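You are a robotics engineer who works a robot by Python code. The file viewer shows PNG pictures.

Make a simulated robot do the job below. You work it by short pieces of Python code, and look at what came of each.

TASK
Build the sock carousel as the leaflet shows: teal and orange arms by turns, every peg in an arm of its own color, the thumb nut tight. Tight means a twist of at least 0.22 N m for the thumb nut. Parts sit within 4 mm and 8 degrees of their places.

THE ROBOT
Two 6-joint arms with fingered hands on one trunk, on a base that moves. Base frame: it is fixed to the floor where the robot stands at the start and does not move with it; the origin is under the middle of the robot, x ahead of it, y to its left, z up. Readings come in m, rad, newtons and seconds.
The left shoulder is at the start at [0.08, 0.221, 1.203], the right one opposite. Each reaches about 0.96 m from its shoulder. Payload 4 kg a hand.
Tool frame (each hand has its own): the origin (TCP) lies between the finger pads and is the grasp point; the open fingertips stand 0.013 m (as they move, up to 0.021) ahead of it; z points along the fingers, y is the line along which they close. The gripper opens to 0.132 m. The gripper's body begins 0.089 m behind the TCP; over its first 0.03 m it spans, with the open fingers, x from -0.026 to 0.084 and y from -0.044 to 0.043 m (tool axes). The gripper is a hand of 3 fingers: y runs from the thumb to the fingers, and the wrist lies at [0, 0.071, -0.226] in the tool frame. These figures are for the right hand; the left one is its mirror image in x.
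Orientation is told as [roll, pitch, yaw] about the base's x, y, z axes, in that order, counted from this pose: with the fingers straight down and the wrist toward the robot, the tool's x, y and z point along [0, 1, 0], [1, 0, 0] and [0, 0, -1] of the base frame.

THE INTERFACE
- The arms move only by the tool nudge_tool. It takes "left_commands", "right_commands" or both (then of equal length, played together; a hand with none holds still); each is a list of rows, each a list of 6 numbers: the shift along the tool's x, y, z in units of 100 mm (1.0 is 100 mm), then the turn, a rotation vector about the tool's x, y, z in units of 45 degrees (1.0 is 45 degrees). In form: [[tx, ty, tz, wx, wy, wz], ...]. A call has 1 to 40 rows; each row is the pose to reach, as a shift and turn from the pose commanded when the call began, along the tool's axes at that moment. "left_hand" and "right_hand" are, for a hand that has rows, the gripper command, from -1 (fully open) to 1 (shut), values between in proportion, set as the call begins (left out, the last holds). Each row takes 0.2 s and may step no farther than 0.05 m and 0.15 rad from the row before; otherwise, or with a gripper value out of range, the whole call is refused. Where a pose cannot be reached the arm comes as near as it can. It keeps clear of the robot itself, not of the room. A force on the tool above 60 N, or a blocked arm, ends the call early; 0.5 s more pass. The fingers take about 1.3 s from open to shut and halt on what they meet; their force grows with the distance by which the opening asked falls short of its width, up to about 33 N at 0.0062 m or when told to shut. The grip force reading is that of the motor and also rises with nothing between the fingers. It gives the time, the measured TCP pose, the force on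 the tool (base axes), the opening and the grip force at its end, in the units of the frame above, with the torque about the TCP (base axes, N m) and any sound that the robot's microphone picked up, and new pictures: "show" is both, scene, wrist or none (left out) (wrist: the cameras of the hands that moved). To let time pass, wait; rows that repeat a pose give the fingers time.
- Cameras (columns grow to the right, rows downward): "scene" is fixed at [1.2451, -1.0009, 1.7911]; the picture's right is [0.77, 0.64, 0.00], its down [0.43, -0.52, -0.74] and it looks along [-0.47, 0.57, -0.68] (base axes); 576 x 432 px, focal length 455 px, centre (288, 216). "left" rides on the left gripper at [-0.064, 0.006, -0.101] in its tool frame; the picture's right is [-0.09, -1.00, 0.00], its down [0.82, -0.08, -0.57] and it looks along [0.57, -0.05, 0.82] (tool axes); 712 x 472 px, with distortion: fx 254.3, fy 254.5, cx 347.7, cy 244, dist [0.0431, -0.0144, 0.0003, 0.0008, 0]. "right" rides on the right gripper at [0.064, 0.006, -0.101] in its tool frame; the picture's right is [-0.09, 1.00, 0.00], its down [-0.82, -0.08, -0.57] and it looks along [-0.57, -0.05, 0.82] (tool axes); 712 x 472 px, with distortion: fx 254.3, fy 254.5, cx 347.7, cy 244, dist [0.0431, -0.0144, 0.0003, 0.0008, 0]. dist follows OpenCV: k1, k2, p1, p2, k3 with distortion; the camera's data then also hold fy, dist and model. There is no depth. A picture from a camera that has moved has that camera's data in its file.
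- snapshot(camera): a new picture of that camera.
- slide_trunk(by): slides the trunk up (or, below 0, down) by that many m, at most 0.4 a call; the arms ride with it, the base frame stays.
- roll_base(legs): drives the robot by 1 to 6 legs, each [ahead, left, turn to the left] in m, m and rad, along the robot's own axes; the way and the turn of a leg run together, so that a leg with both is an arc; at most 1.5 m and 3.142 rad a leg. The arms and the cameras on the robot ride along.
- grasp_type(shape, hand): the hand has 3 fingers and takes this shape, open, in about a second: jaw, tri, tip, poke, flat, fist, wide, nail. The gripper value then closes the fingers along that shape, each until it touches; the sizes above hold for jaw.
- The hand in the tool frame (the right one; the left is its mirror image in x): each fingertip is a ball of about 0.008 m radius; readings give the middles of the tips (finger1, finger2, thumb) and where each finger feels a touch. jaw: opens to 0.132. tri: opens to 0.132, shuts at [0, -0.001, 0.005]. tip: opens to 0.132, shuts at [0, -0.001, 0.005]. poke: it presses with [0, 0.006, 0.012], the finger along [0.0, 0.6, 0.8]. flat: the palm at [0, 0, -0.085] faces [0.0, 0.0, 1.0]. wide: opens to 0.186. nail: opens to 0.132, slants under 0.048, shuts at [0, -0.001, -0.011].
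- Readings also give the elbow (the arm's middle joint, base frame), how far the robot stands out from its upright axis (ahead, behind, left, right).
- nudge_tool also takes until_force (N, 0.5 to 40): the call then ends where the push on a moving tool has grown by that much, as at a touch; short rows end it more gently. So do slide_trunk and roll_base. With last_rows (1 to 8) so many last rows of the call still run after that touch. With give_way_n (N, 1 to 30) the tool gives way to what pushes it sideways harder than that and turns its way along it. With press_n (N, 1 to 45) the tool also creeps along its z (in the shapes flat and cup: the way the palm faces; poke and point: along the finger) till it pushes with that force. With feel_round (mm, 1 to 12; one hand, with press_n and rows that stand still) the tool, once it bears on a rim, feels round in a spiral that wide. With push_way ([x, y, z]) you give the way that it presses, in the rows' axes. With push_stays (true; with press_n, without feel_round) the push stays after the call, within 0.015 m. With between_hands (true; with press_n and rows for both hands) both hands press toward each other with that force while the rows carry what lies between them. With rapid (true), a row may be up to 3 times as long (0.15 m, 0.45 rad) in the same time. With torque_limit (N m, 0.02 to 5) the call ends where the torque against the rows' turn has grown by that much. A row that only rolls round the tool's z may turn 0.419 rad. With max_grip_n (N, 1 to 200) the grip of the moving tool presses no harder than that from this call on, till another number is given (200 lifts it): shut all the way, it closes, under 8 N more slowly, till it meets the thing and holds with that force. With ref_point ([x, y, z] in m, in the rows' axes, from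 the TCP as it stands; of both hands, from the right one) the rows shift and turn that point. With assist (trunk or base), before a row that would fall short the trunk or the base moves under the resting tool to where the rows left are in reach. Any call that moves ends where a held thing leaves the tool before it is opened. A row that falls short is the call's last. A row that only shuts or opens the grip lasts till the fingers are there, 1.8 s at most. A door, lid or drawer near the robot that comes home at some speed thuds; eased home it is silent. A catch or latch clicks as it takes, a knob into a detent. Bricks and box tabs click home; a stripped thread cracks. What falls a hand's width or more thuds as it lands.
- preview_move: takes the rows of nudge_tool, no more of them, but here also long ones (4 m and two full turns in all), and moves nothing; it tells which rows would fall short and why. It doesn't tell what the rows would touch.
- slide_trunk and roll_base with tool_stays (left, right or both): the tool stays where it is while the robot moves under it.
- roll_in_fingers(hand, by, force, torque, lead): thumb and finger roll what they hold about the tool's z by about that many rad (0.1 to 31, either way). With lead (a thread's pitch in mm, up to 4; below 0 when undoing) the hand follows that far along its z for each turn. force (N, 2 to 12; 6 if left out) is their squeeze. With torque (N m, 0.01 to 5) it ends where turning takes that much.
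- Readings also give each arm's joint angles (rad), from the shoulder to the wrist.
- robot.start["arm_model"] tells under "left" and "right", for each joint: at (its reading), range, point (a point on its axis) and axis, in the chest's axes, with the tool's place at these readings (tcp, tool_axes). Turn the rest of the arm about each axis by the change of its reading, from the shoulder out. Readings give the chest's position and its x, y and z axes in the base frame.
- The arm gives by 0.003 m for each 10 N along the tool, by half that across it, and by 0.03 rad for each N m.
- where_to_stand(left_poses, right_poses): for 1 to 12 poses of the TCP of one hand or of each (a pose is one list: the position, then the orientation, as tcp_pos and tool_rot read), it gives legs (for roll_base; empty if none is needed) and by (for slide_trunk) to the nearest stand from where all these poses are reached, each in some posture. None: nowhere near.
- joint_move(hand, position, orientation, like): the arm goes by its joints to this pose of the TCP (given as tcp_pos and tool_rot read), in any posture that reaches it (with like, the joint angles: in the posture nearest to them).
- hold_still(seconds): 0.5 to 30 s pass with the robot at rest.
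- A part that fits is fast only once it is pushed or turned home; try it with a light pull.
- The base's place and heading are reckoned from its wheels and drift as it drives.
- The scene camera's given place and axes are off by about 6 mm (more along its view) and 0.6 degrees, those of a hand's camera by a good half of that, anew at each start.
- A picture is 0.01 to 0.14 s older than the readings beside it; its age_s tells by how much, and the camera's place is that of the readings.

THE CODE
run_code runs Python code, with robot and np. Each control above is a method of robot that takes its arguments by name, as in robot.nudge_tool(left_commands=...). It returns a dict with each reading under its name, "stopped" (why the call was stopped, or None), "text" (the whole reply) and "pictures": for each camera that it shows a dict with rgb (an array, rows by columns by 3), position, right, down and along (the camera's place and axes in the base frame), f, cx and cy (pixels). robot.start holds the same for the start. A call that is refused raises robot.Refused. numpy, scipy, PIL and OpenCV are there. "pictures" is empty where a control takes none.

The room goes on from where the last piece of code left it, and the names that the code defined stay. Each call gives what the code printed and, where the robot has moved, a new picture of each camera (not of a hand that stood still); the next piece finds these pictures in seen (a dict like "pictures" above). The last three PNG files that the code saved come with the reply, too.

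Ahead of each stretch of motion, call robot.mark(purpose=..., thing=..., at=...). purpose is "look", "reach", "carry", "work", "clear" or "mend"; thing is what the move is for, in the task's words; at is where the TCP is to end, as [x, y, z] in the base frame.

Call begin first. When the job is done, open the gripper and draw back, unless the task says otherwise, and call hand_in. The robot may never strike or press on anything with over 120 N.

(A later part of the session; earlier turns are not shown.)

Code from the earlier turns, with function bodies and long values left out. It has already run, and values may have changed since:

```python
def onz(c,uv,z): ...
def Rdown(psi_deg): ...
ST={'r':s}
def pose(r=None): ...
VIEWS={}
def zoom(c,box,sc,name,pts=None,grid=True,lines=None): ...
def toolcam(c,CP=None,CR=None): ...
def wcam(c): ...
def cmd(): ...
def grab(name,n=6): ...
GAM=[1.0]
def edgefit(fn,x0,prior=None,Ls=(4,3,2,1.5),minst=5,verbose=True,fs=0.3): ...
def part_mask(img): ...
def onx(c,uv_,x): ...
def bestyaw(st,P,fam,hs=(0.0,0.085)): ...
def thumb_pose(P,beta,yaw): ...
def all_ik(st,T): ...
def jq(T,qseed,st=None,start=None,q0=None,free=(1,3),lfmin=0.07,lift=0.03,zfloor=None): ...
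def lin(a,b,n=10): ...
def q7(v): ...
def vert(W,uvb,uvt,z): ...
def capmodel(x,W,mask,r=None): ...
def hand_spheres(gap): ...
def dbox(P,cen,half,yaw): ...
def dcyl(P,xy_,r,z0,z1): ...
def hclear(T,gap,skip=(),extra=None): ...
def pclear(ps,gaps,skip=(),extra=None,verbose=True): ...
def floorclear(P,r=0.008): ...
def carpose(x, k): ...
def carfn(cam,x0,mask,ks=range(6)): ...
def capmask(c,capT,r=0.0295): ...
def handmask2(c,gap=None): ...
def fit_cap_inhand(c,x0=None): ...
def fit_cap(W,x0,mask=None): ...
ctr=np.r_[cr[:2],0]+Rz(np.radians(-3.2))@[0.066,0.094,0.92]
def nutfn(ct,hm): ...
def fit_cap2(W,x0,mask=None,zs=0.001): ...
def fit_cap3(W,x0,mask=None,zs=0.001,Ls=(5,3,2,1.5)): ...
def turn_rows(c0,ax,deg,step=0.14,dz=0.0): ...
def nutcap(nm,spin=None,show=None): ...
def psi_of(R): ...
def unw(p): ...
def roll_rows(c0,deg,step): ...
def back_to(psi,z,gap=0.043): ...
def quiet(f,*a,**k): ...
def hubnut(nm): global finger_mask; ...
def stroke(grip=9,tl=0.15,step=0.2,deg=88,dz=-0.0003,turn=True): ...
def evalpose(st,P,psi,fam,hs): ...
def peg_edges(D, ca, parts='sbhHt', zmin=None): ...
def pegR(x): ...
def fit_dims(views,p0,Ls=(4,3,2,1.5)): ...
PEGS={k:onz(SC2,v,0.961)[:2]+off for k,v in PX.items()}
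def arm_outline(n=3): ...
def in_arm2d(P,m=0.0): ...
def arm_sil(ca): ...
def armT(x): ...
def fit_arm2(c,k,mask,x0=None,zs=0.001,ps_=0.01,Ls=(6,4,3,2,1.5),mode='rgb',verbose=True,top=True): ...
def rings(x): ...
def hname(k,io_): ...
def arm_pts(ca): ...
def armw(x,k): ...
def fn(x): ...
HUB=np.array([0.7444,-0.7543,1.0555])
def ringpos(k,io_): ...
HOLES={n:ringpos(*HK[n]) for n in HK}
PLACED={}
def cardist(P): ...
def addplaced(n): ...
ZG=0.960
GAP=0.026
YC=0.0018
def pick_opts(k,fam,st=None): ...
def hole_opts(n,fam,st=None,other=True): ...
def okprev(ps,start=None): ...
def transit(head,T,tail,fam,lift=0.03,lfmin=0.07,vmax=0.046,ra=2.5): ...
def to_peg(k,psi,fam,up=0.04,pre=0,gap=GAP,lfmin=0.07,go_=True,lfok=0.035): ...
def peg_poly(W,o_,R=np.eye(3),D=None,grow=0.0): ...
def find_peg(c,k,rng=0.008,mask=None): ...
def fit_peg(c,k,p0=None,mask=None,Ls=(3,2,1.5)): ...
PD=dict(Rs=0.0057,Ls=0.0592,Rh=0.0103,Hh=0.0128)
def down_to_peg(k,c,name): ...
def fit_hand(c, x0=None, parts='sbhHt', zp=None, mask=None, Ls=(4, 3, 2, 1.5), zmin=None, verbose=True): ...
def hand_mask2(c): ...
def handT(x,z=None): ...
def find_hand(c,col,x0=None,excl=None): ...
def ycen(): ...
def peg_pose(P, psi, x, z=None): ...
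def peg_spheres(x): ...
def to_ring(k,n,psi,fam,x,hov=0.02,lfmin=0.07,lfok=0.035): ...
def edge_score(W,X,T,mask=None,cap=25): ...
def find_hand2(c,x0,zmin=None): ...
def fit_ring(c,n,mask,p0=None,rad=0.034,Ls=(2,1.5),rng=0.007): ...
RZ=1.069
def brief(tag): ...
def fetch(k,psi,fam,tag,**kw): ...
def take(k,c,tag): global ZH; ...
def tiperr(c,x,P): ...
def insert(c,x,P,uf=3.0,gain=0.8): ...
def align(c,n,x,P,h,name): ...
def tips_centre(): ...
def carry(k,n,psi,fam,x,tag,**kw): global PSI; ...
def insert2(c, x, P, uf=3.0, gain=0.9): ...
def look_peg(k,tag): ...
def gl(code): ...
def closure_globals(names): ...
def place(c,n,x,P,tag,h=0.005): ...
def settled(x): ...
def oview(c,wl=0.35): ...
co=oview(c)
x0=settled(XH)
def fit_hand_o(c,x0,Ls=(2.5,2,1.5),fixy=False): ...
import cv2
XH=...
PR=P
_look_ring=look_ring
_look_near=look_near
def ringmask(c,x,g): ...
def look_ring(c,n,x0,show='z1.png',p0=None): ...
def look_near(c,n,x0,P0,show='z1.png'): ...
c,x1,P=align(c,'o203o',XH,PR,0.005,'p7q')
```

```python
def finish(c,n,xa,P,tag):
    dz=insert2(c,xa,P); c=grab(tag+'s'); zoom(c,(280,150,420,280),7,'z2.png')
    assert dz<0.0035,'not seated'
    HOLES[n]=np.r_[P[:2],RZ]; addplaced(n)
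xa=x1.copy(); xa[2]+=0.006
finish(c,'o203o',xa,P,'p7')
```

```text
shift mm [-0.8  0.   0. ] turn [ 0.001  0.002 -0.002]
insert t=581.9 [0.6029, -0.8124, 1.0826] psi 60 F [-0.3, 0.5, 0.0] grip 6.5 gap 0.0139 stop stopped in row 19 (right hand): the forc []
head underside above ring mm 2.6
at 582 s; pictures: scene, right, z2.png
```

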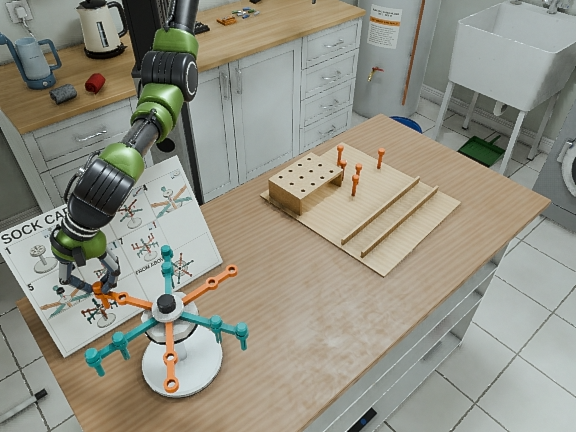

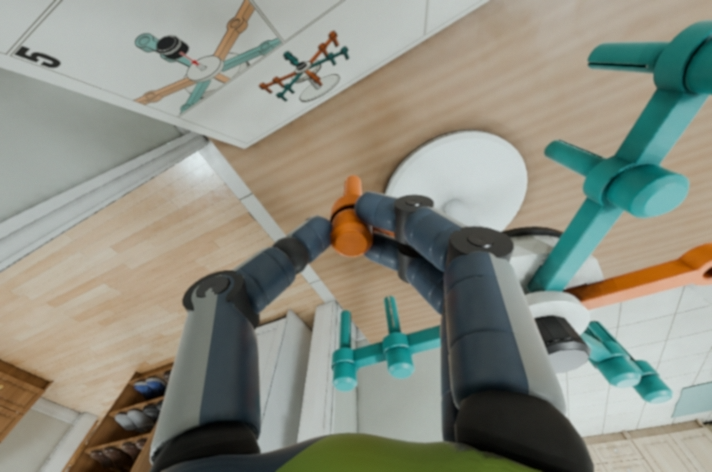

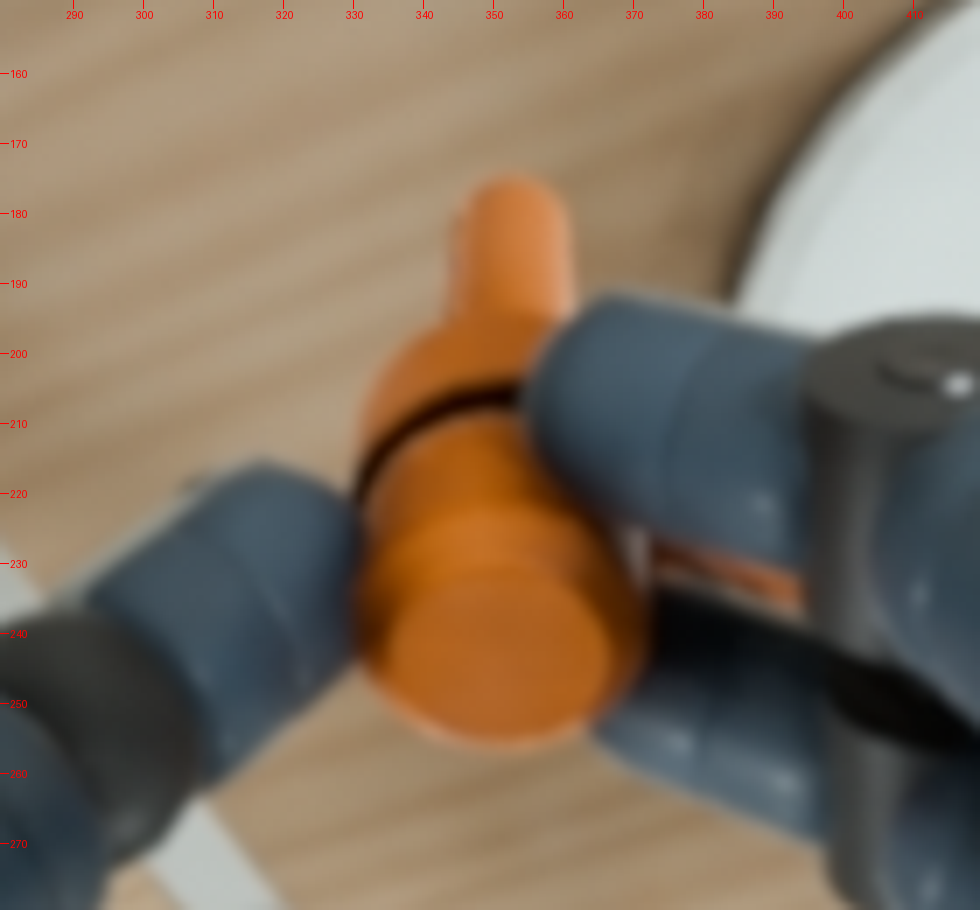

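```python
print(ST['r']['stopped'], cmd()[0]-pose()[0])
HOLES['o203i']=HOLES['o203i']+[-0.0015,0,0]
pick_opts('o1',1)
c=fetch('o1',145,1,'p8')
```

```text
stopped in row 19 (right hand): the force on the tool changed by as much as was asked; the commanded pose now lies on the row's line, as far along as the tool got [0.0001 0.0013 0.    ]
o1 139(100) m0.15 o3 30 | 149(110) m0.25 o3 32 | 159(120) m0.36 o3 36 | 169(130) m0.46 o3 41 | 179(140) m0.51 o3 47 | 189(150) m0.45 o3 52 | 199(160) m0.26 rack 55
rows 27 min clear ('o1', np.float64(0.023307993931002323))
check n=27 err=0.0001 margin=0.10 leaflet=0.083 dq=0.11 qend=[-0.11 -0.03  1.79 -0.7  -1.66 -1.76]
hover t=589.4 [0.5964, 0.037, 0.9967] psi 145 F [-0.5, -0.2, -0.9] grip 0.0 gap 0.0254 stop  []
fit n=66 med=0.11 in=1.00
peg [0.5964 0.0368] vs map mm [ 1.3 -1.7]
at 589 s; pictures: scene, right, z2.png
```

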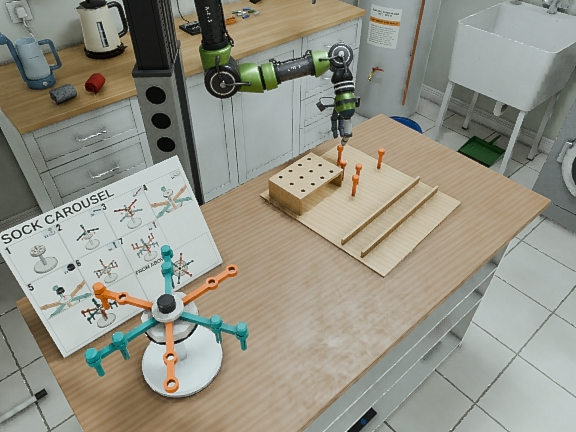

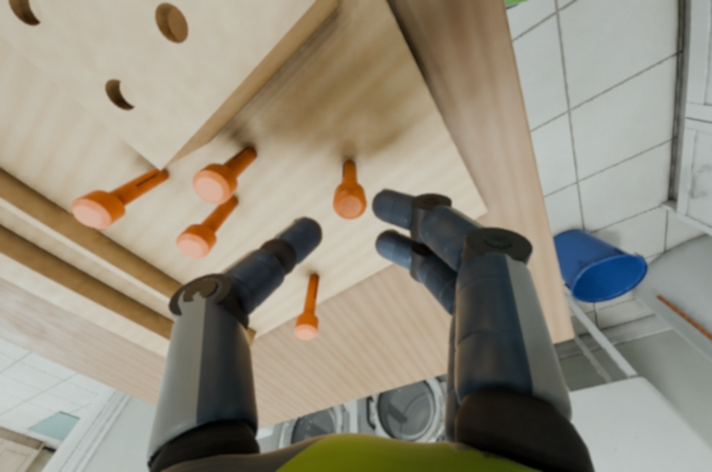

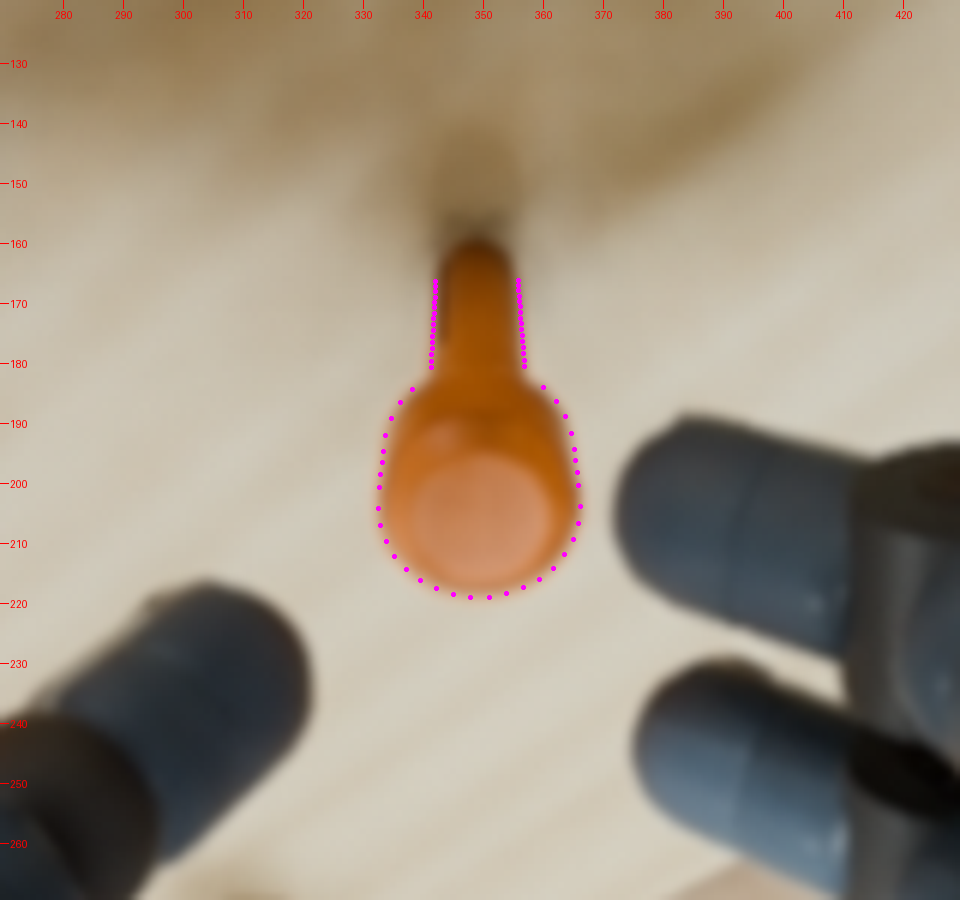

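```python
XH=take('o1',c,'p8'); tc,rr=tips_centre(); print(tc,rr)
import shutil; shutil.copy('z1.png','z2.png')
assert len(ST['r']['right_touch'])==3 and 0.016<rr<0.0185 and np.abs(tc-[0,0.0015]).max()<0.003 and abs(XH[2])<0.08
c,XH,PR=carry('o1','o203i',88,1,XH,'p8')
```

```text
down t=590.7 [0.5968, 0.0351, 0.9591] psi 145 F [0.8, 0.1, 0.9] grip 0.0 gap 0.0254 stop  []
fit n=62 med=0.09 in=1.00
peg [0.5966 0.037 ] error in tool mm [-0.3 -0.1] clear ('o3', np.float64(0.02879438752637691))
grip t=591.8 [0.5963, 0.0343, 0.9588] psi 145 F [-0.4, -0.7, 0.3] grip 5.0 gap 0.0127 stop  []
[[0.0119, 0.0142, 0.0058], [-0.0122, 0.0164, 0.0066], [-0.0006, -0.0139, 0.0038]] [[0.0064, 0.0097, 0.005], [-0.0076, 0.0116, 0.0043], [-0.0001, -0.0075, 0.0043]]
fit n=47 med=0.09 in=0.98
ZH 0.0115 [-0.0015  0.0021  0.0263  0.0215] tip [-0.0002  0.0006  0.0707]
[-0.0013  0.0032] 0.0171330258891109
rows 27 first [('tray', 8), ('tray', 31), ('o3', 63), ('o3', 65), ('o3', 55)] min clear ('car', np.float64(0.014999999999999908))
check n=27 err=0.0001 margin=0.13 leaflet=0.103 dq=0.12 qend=[ 1.74  0.78  1.04 -0.4  -1.27 -2.5 ]
hover t=598.6 [0.649, -0.7924, 1.151] psi 88 F [-0.3, 0.8, -0.7] grip 7.1 gap 0.0126 stop  []
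tips centre mm [-1.1  2.8] 16.8
starts [array([-0.0018,  0.0023,  0.0155,  0.0059]), array([-0.0018,  0.0024,  0.036 ,  0.0054]), array([-0.0019,  0.0025,  0.0413, -0.0024])]
fit n=38 med=0.32 in=0.63
fit n=53 med=0.16 in=0.92
peg [-0.0019  0.0026  0.0429 -0.0026] lean [-11.  24.] ring-map mm [ 0.5 -0.7] tip-ring mm [ 0.6  1.  11.3]
at 599 s; pictures: scene, right, z2.png, z1.png
```

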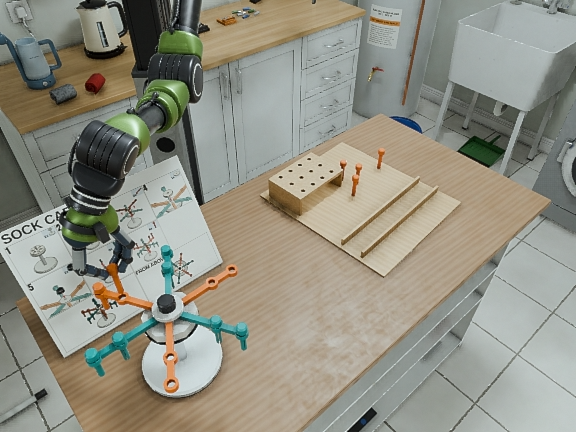

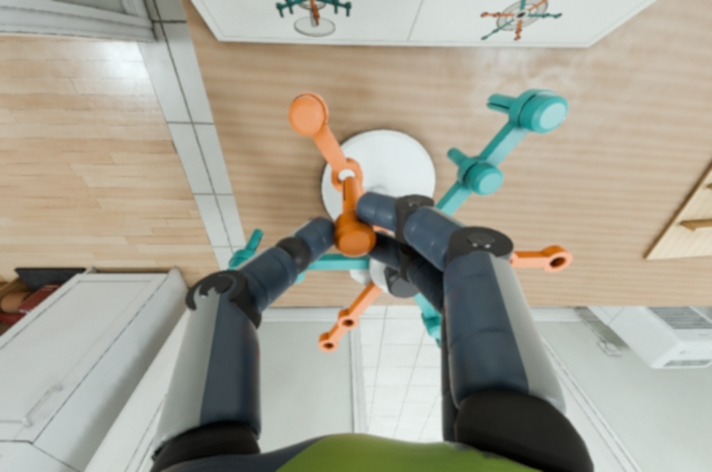

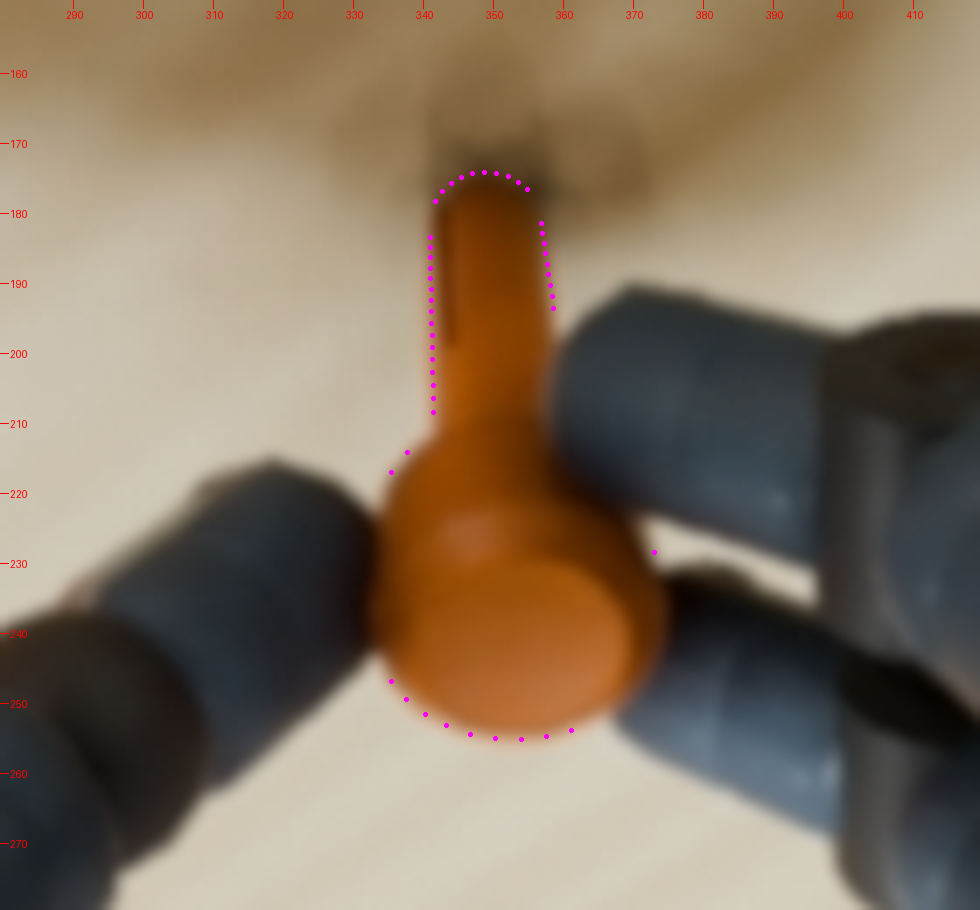

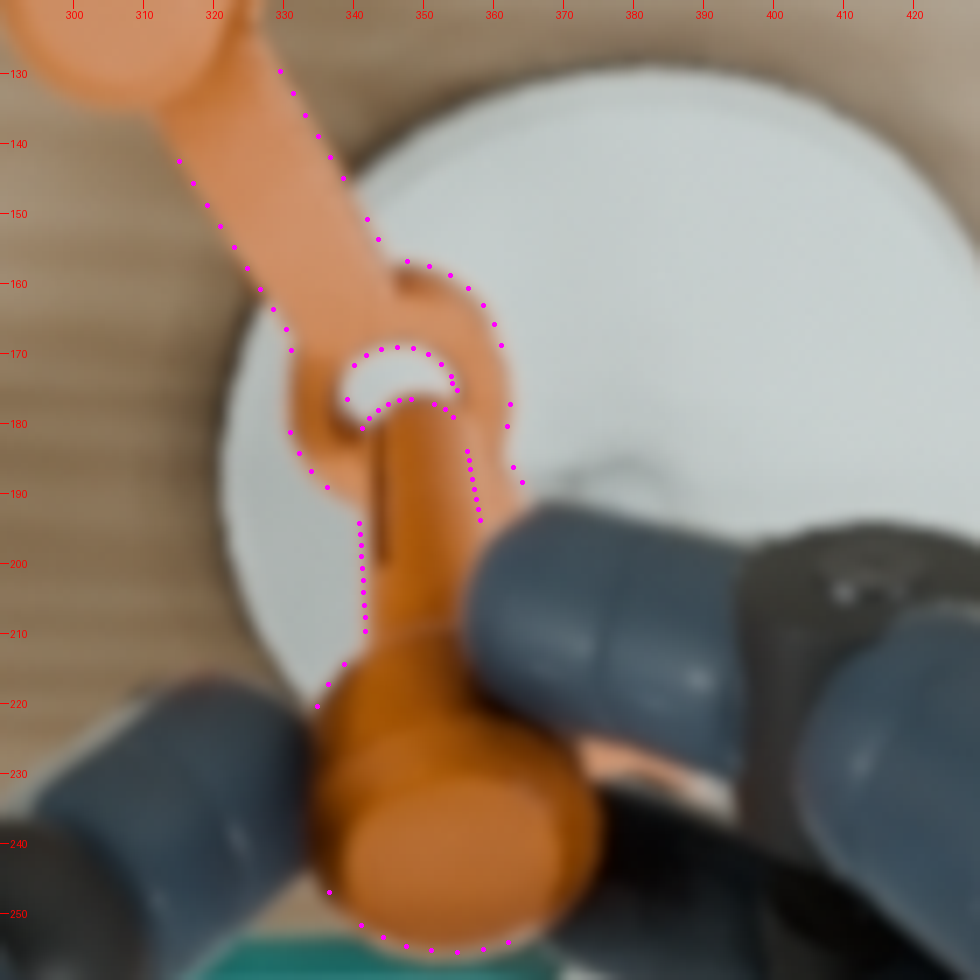

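```python
xa=XH.copy(); xa[2]=0.030; xa[3]=0.003
finish(c,'o203i',xa,PR,'p8')
```

```text
shift mm [ 0.1 -2.4 -0. ] turn [ 0.011  0.005 -0.002]
insert t=603.3 [0.6498, -0.7948, 1.0809] psi 88 F [-0.7, 0.3, 1.5] grip 6.7 gap 0.0128 stop stopped in row 20 (right hand): the forc []
head underside above ring mm 0.5
at 603 s; pictures: scene, right, z2.png
```

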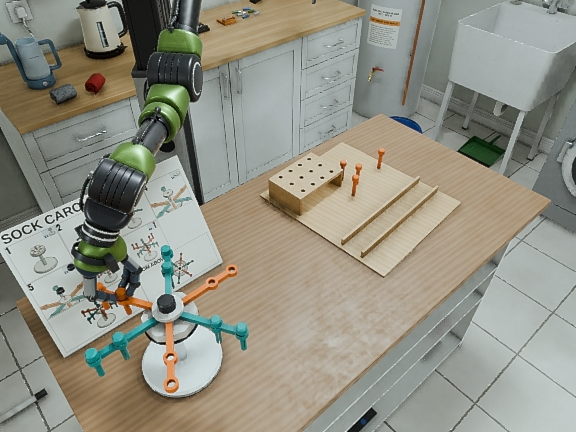

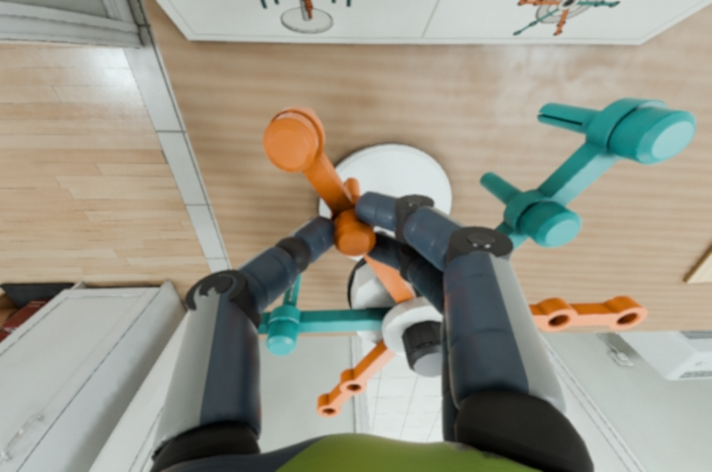

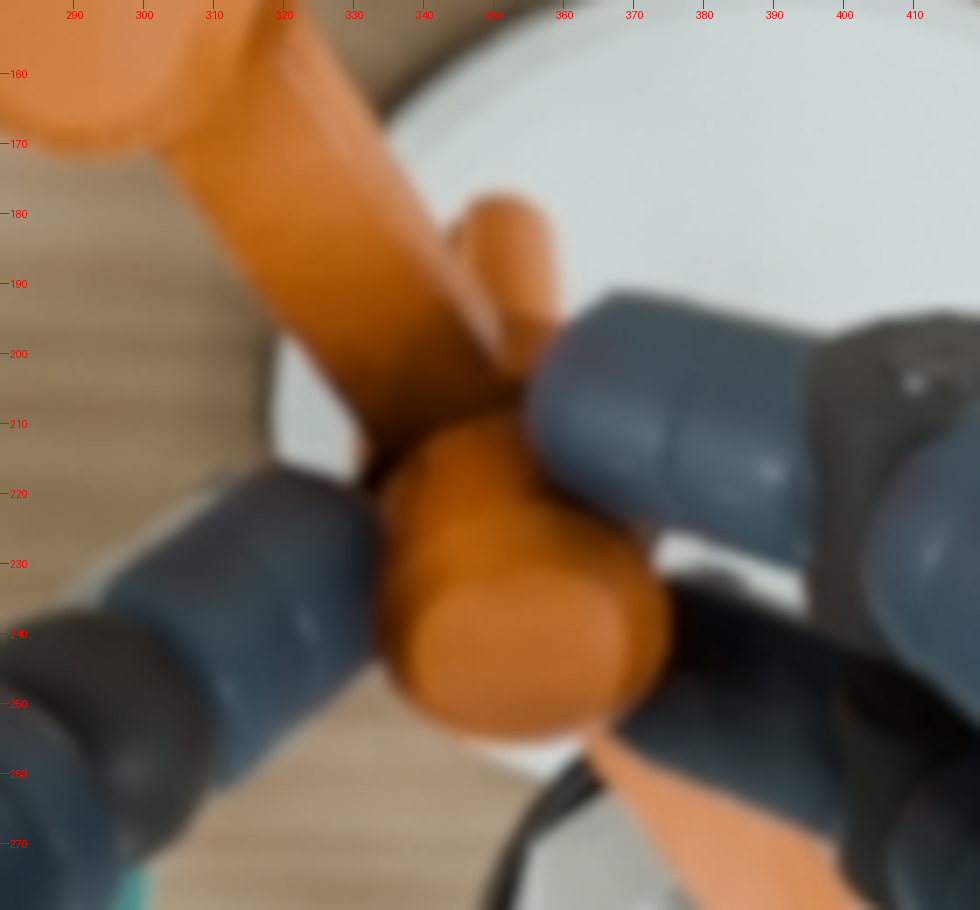

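```python
cc=VIEWS['p8h']; W=wcam(cc)
zoom(cc,(60,0,360,260),3.5,'z1.png')
for uv in ((163,168),(250,83),(100,110)): print(uv,np.round(onz(W,uv,0.953),4))
for k in ('o3','o4','o5'): p=quiet(fit_peg,cc,k); print(k,p.round(4),((p-PEGS[k])*1e3).round(1))
```

```text
(163, 168) [ 0.6668 -0.0477  0.953 ]
(250, 83) [ 0.5942 -0.0414  0.953 ]
(100, 110) [ 0.6624 -0.0827  0.953 ]
o3 [ 0.6511 -0.0231] [-0.1  0. ]
o4 [ 0.6974 -0.0076] [0.3 1. ]
o5 [ 0.7218 -0.0599] [0.3 0.8]
at 603 s; pictures: z1.png
```

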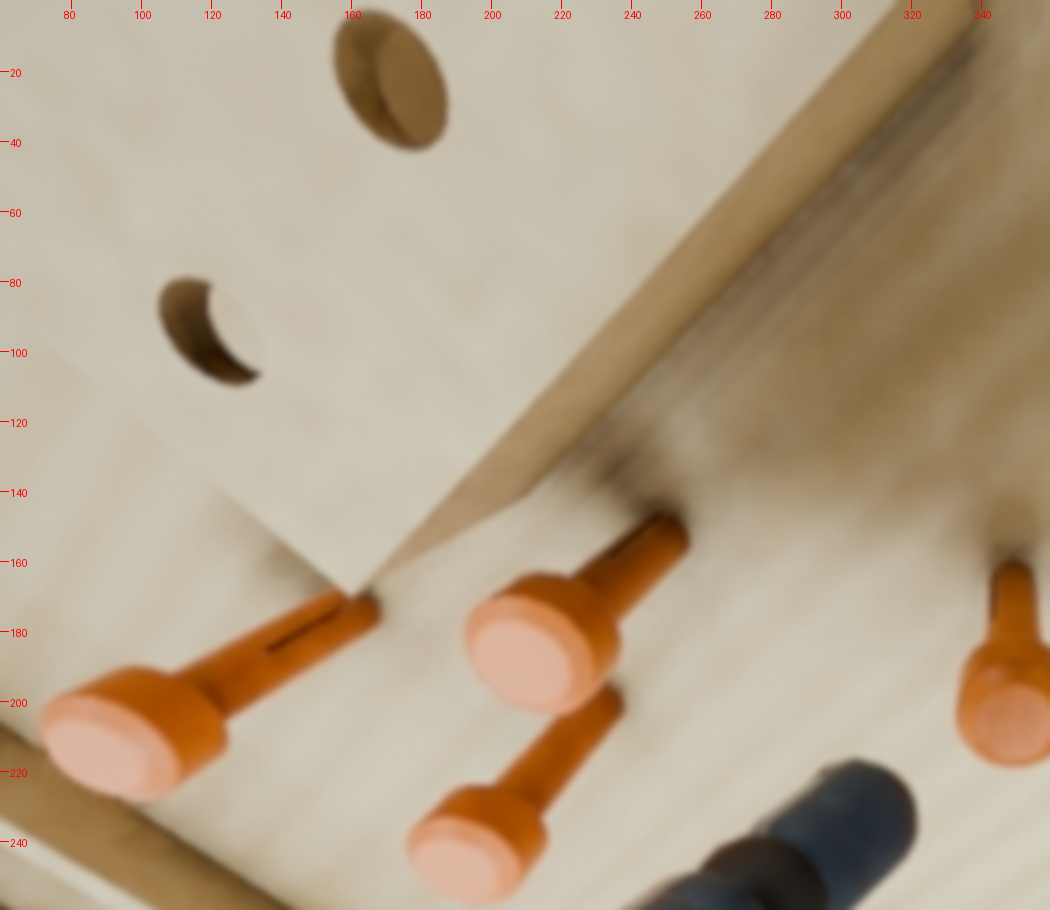

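```python
print(onz(W,(160,170),0.953),onz(W,(315,0),0.953))
ctr=ctr+[0.0025,0.0015,0]
for k in ('o4','o5'): PEGS[k]=quiet(fit_peg,cc,k)
best=None
for ps_ in range(150,172,2):
    R=Rdown(ps_); cl=hclear((np.r_[PEGS['o3'],ZG]-R@[0,YC,0],R),GAP,skip=('o3',))[:2]; print(ps_,[(a,round(b*1e3,1)) for a,b in cl])
    if best is None or cl[0][1]>best[0]: best=(cl[0][1],ps_)
print(best); assert best[0]>0.006
c=fetch('o3',best[1],1,'p9')
```

```text
[ 0.6693 -0.0482  0.953 ] [ 0.5494 -0.0417  0.953 ]
150 [('rack', np.float64(5.3)), ('o4', np.float64(18.0))]
152 [('rack', np.float64(6.1)), ('o4', np.float64(17.0))]
154 [('rack', np.float64(6.8)), ('o4', np.float64(16.0))]
156 [('rack', np.float64(7.6)), ('o4', np.float64(14.9))]
158 [('rack', np.float64(8.4)), ('o4', np.float64(13.9))]
160 [('rack', np.float64(9.2)), ('o4', np.float64(12.9))]
162 [('rack', np.float64(9.1)), ('o4', np.float64(12.0))]
164 [('rack', np.float64(8.3)), ('o4', np.float64(11.0))]
166 [('rack', np.float64(7.6)), ('o4', np.float64(10.0))]
168 [('rack', np.float64(6.8)), ('o4', np.float64(9.1))]
170 [('rack', np.float64(6.1)), ('o4', np.float64(8.2))]
(np.float64(0.009209599444025524), 160)
rows 24 min clear ('car', np.float64(0.01640428884478832))
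check n=24 err=0.0000 margin=0.13 leaflet=0.085 dq=0.11 qend=[ 0.14 -0.07  1.83 -0.57 -1.36 -2.17]
hover t=609.8 [0.6548, -0.0243, 0.9961] psi 160 F [-0.1, 0.7, 0.7] grip 0.1 gap 0.0264 stop  []
fit n=62 med=0.10 in=1.00
peg [ 0.6501 -0.0243] vs map mm [-1.  -1.1]
at 610 s; pictures: scene, right, z2.png
```

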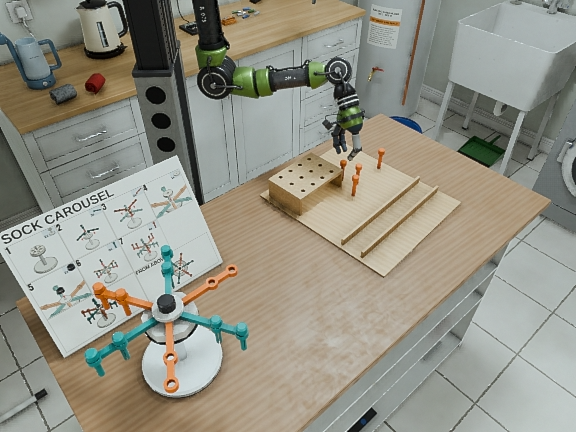

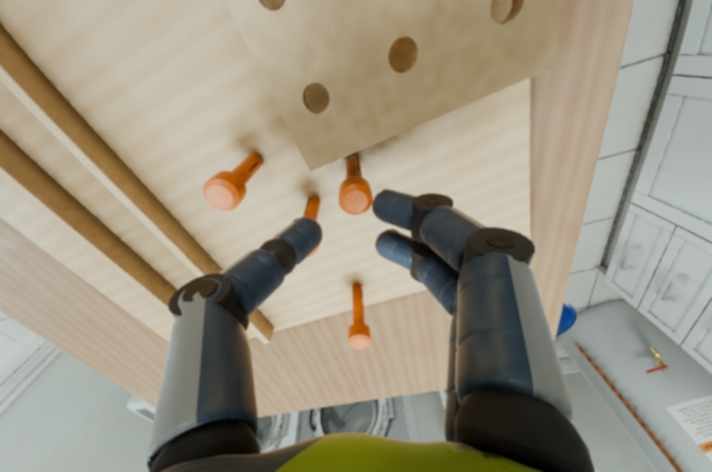

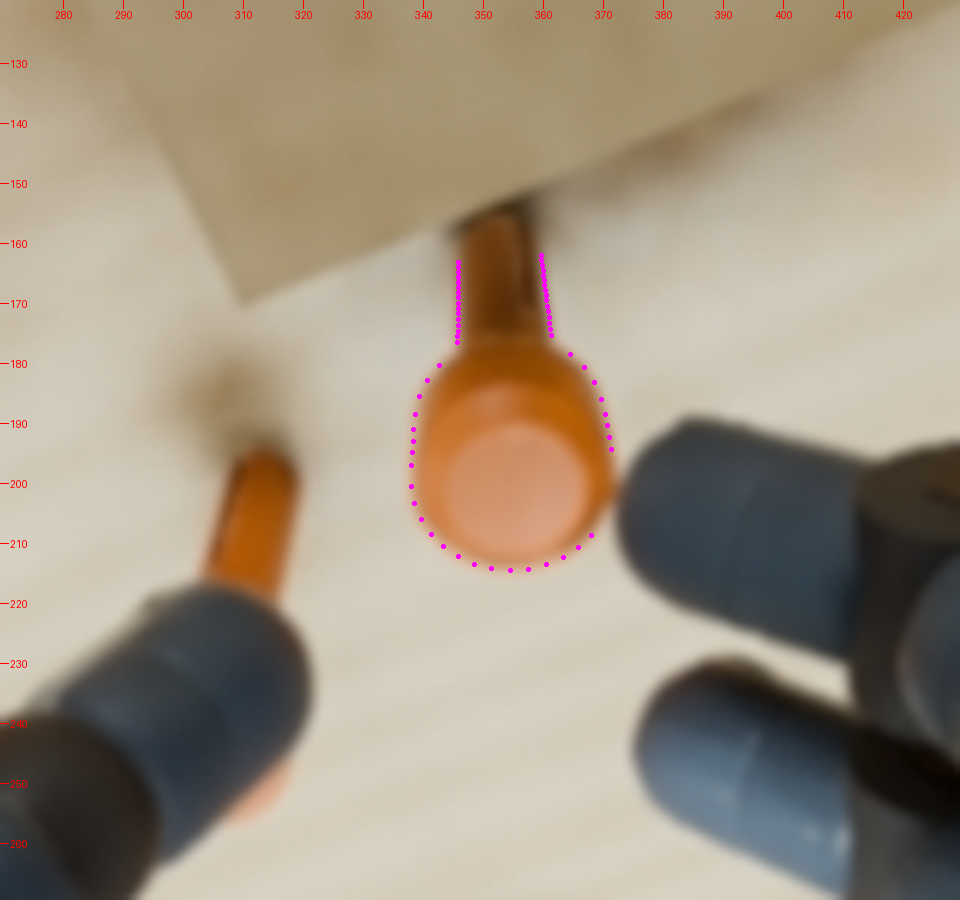

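```python
print(onz(wcam(c),(310,170.5),0.953))
XH=take('o3',c,'p9'); tc,rr=tips_centre(); print(tc,rr)
```

```text
[ 0.6678 -0.0494  0.953 ]
down t=611.0 [0.6515, -0.0237, 0.9593] psi 160 F [0.3, 1.0, 0.3] grip 0.1 gap 0.0264 stop  []
fit n=63 med=0.11 in=0.95
peg [ 0.6499 -0.0249] error in tool mm [0.7 0. ] clear ('rack', np.float64(0.007132717714660973))
grip t=612.3 [0.6509, -0.0247, 0.9595] psi 160 F [0.2, -0.5, 0.1] grip 7.0 gap 0.0117 stop  []
[[0.0119, 0.0151, 0.0048], [-0.012, 0.0154, 0.0065], [0.0001, -0.0142, 0.0045]] [[0.0073, 0.011, 0.0051], [-0.0071, 0.011, 0.0048], [-0.0001, -0.007, 0.0041]]
fit n=47 med=0.15 in=0.72
ZH 0.0119 [-0.0011  0.0025  0.0387 -0.0873] tip [-0.0063  0.0002  0.0708]
[-0.0002  0.0029] 0.017151405796015096
at 612 s; pictures: scene, right, z1.png
```

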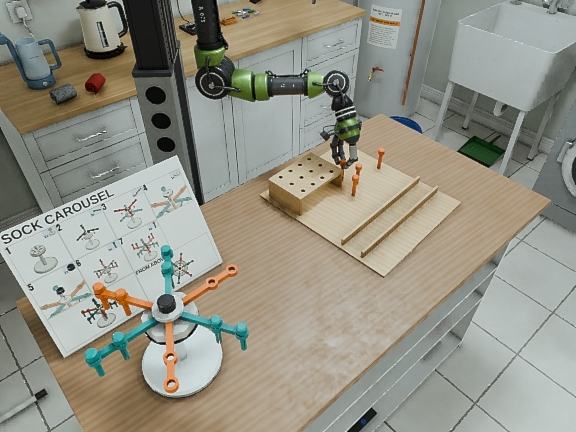

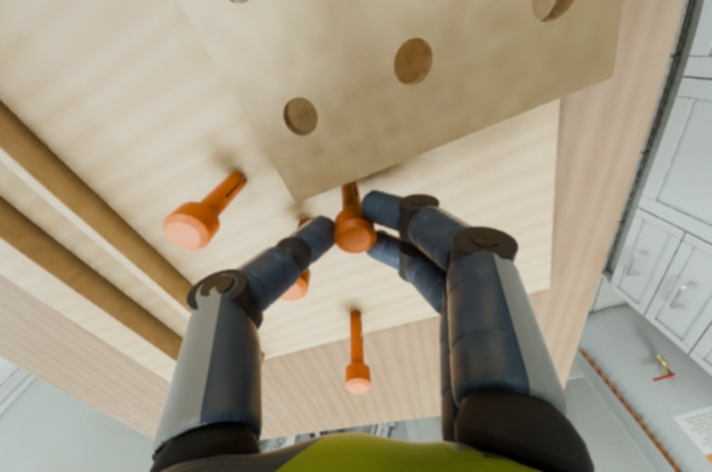

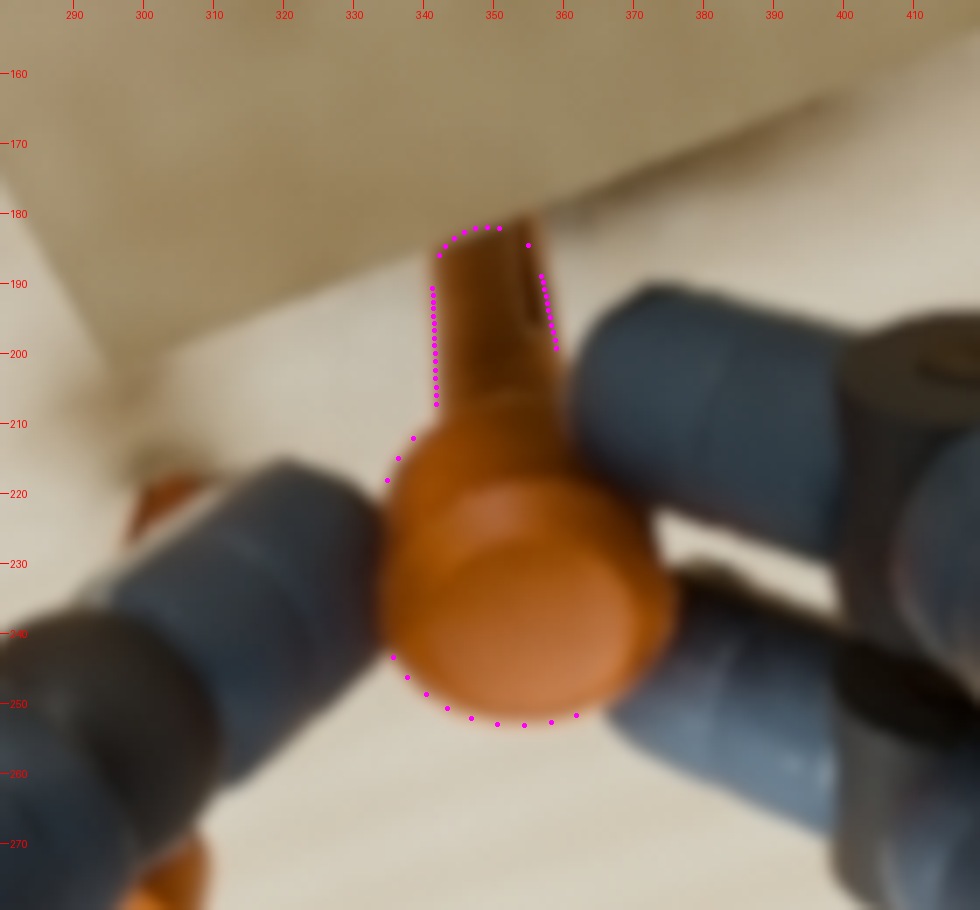

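```python
for ps_ in (65,85,95,105,115):
    R=Rdown(ps_); print(ps_,[(a,round(b*1e3,1)) for a,b in hclear((HOLES['o83i']+[0,0,0.0125]-R@[0,YC,0],R),GAP)[:3]], 'nut',round(1e3*(lambda S:(dcyl(HOLES['o83i']+[0,0,0.0125]+S[:,:3]@R.T,HUB,0.035,1.0,1.105)-S[:,3]).min())(hand_spheres(GAP)),1))
c,XH,PR=carry('o3','o83i',100,1,XH,'p9')
```

```text
65 [('car', np.float64(0.5)), ('pt143i', np.float64(58.4)), ('pt23i', np.float64(81.0))] nut 17.9
85 [('car', np.float64(0.5)), ('pt23i', np.float64(70.0)), ('pt143i', np.float64(70.8))] nut 14.7
95 [('car', np.float64(0.5)), ('pt23i', np.float64(63.8)), ('pt143i', np.float64(76.4))] nut 16.0
105 [('car', np.float64(0.5)), ('pt23i', np.float64(58.0)), ('pt143i', np.float64(75.1))] nut 19.2
115 [('car', np.float64(0.5)), ('pt23i', np.float64(53.0)), ('pt143i', np.float64(71.2))] nut 23.9
rows 22 first [('tray', 8), ('rack', 16), ('rack', 18), ('rack', 47), ('o5', 59)] min clear ('car', np.float64(0.014999999999999908))
check n=22 err=0.0001 margin=0.39 leaflet=0.109 dq=0.10 qend=[ 1.48  0.65  1.28 -0.41 -1.38 -2.5 ]
hover t=618.0 [0.7557, -0.6542, 1.1526] psi 100 F [0.7, -0.1, -0.1] grip 7.3 gap 0.0116 stop  []
tips centre mm [-0.9  2.6] 16.9
starts [array([-0.0011,  0.0024,  0.0331, -0.0051]), array([-0.0011,  0.0024,  0.0347, -0.0059]), array([-0.001 ,  0.0024,  0.032 , -0.0061])]
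fit n=41 med=0.18 in=0.76
fit n=64 med=0.26 in=0.78
peg [-0.001   0.0024  0.0307 -0.0064] lean [-10.   9.] ring-map mm [ 1.4 -1.4] tip-ring mm [-1.5  2.9 12.6]
at 618 s; pictures: scene, right, z1.png
```

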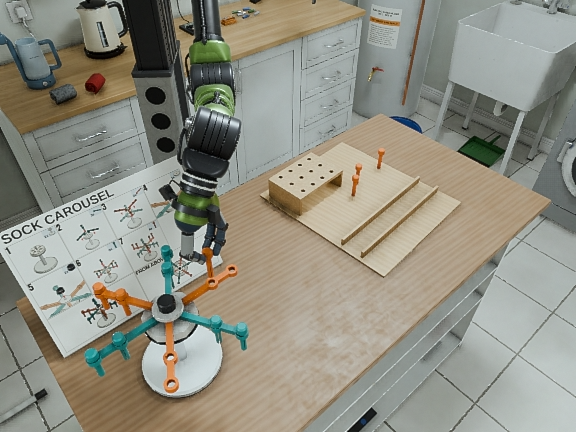

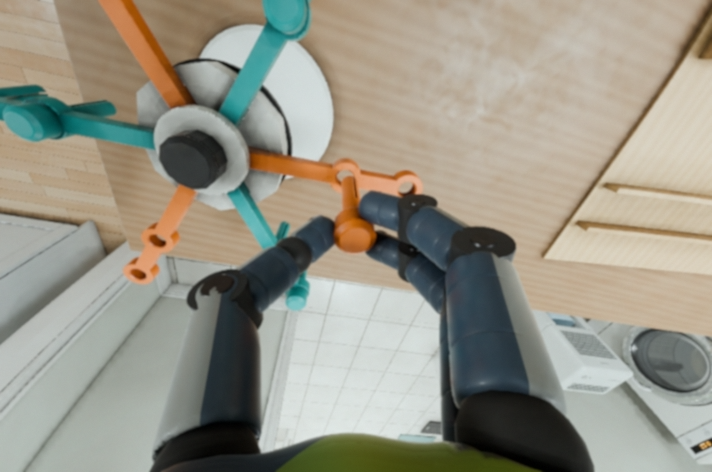

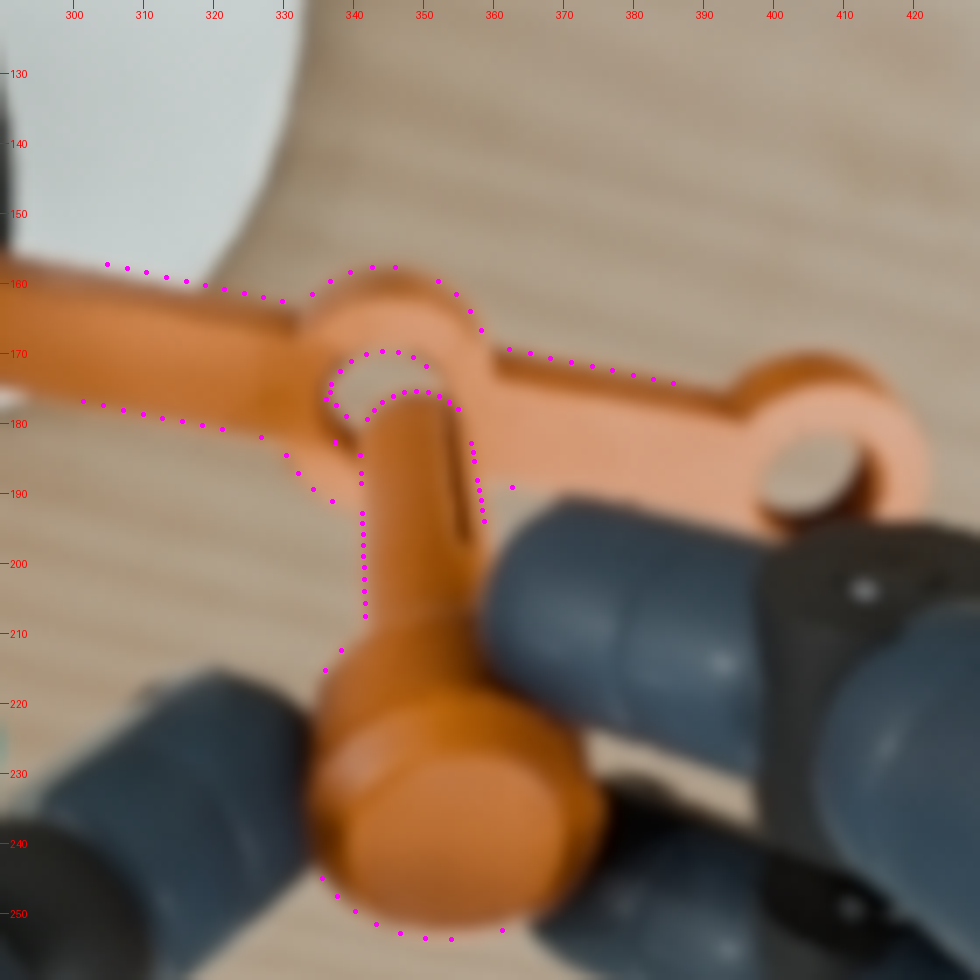

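```python
Po=fit_ring(oview(c),'o83o',ringmask(c,XH,0.0015)); print(((Po-HOLES['o83o'])*1e3).round(1))
if np.linalg.norm(Po-HOLES['o83o'])<0.005: HOLES['o83o']=Po
place(c,'o83i',XH,PR,'p9')
```

```text
fit n=60 med=0.26 in=0.85
[ 0.9 -0.3  0. ]
near t=619.0 [0.7571, -0.6575, 1.1458] psi 100 F [-0.7, -0.3, 0.6] grip 7.0 gap 0.0116 stop  []
starts [array([-0.001 ,  0.0024,  0.0317, -0.0069]), array([-0.0008,  0.0027,  0.0028,  0.018 ]), array([-0.001 ,  0.0024,  0.0311, -0.007 ])]
fit n=37 med=0.22 in=0.73
fit n=64 med=0.28 in=0.75
peg [-0.001   0.0023  0.0303 -0.0064] lean [-1.  0.] ring moved mm [-0.6 -0.2] tip-ring mm [0.7 0.1 5. ]
shift mm [-0.6 -0.1 -0. ] turn [ 0.     0.001 -0.003]
insert t=623.2 [0.7563, -0.657, 1.083] psi 100 F [0.1, 0.3, 0.6] grip 6.5 gap 0.0109 stop stopped in row 19 (right hand): the forc []
head underside above ring mm 2.2
at 623 s; pictures: scene, right, z1.png, z2.png
```

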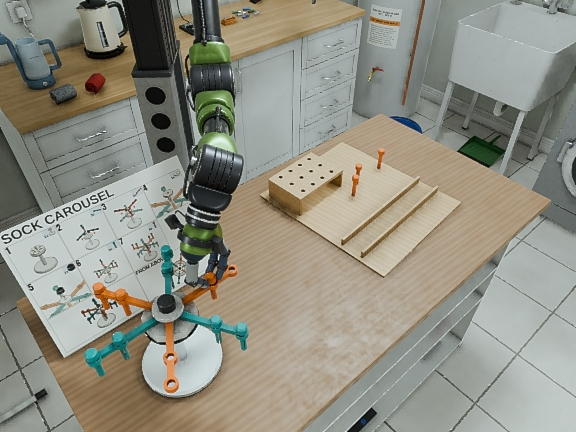

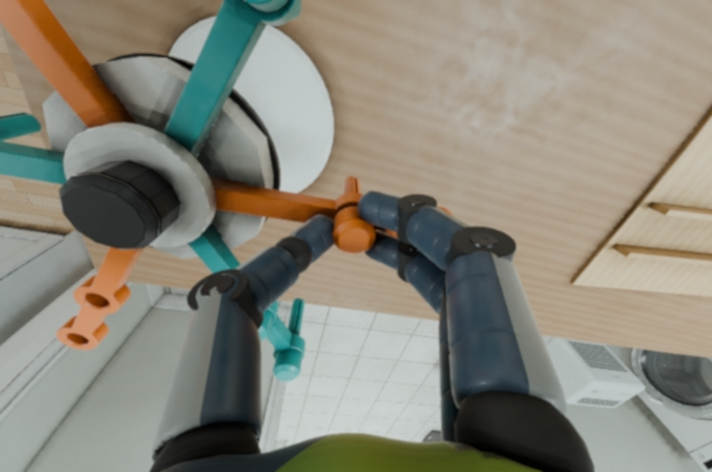

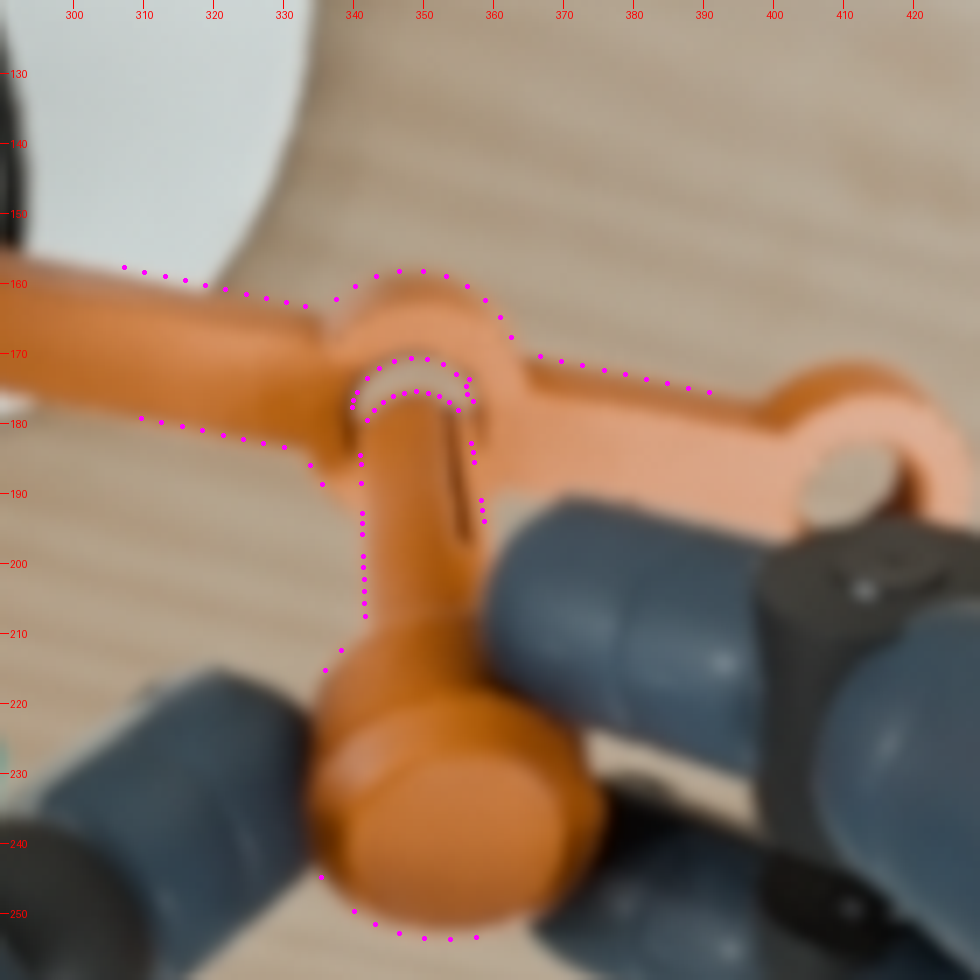

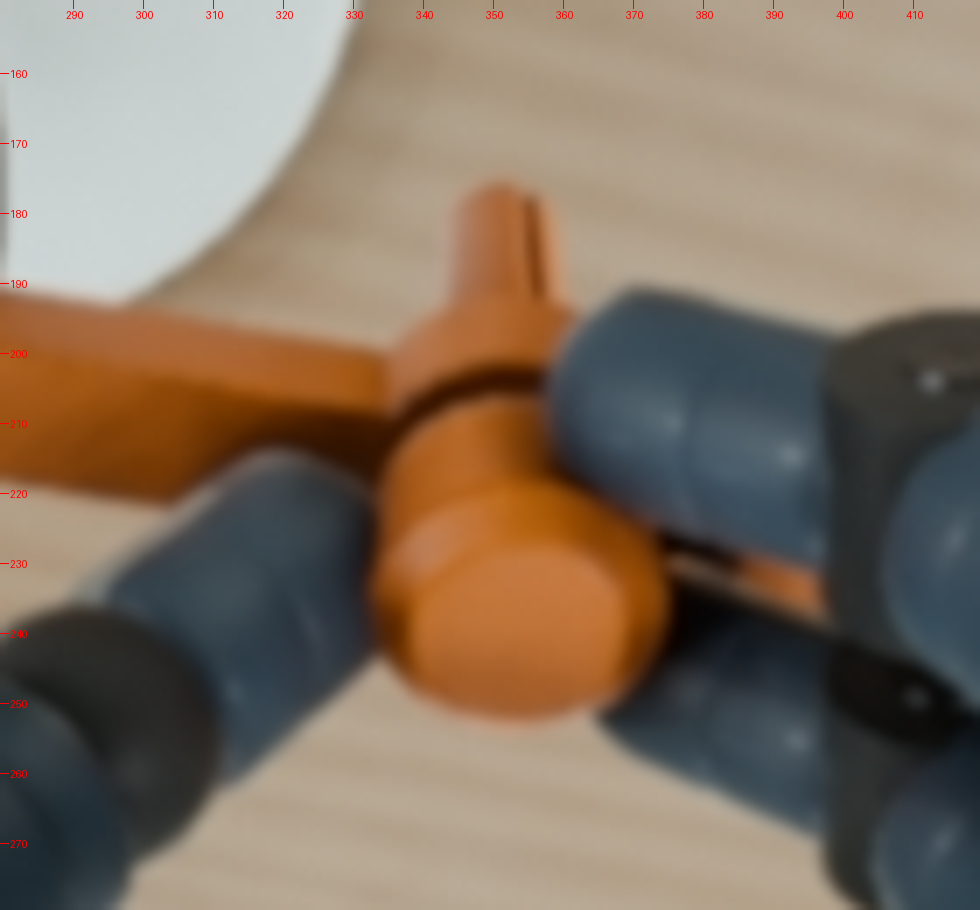

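```python
c=fetch('o2',145,1,'pa')
```

```text
rows 24 min clear ('o2', np.float64(0.023307993931002323))
check n=24 err=0.0001 margin=0.39 leaflet=0.094 dq=0.09 qend=[-0.03  0.31  1.36 -0.69 -1.54 -1.77]
hover t=630.0 [0.707, 0.1055, 0.9936] psi 145 F [0.1, -0.1, 0.2] grip 0.0 gap 0.0274 stop  []
fit n=66 med=0.14 in=1.00
peg [0.7066 0.1062] vs map mm [0.9 0.6]
at 630 s; pictures: scene, right, z2.png
```

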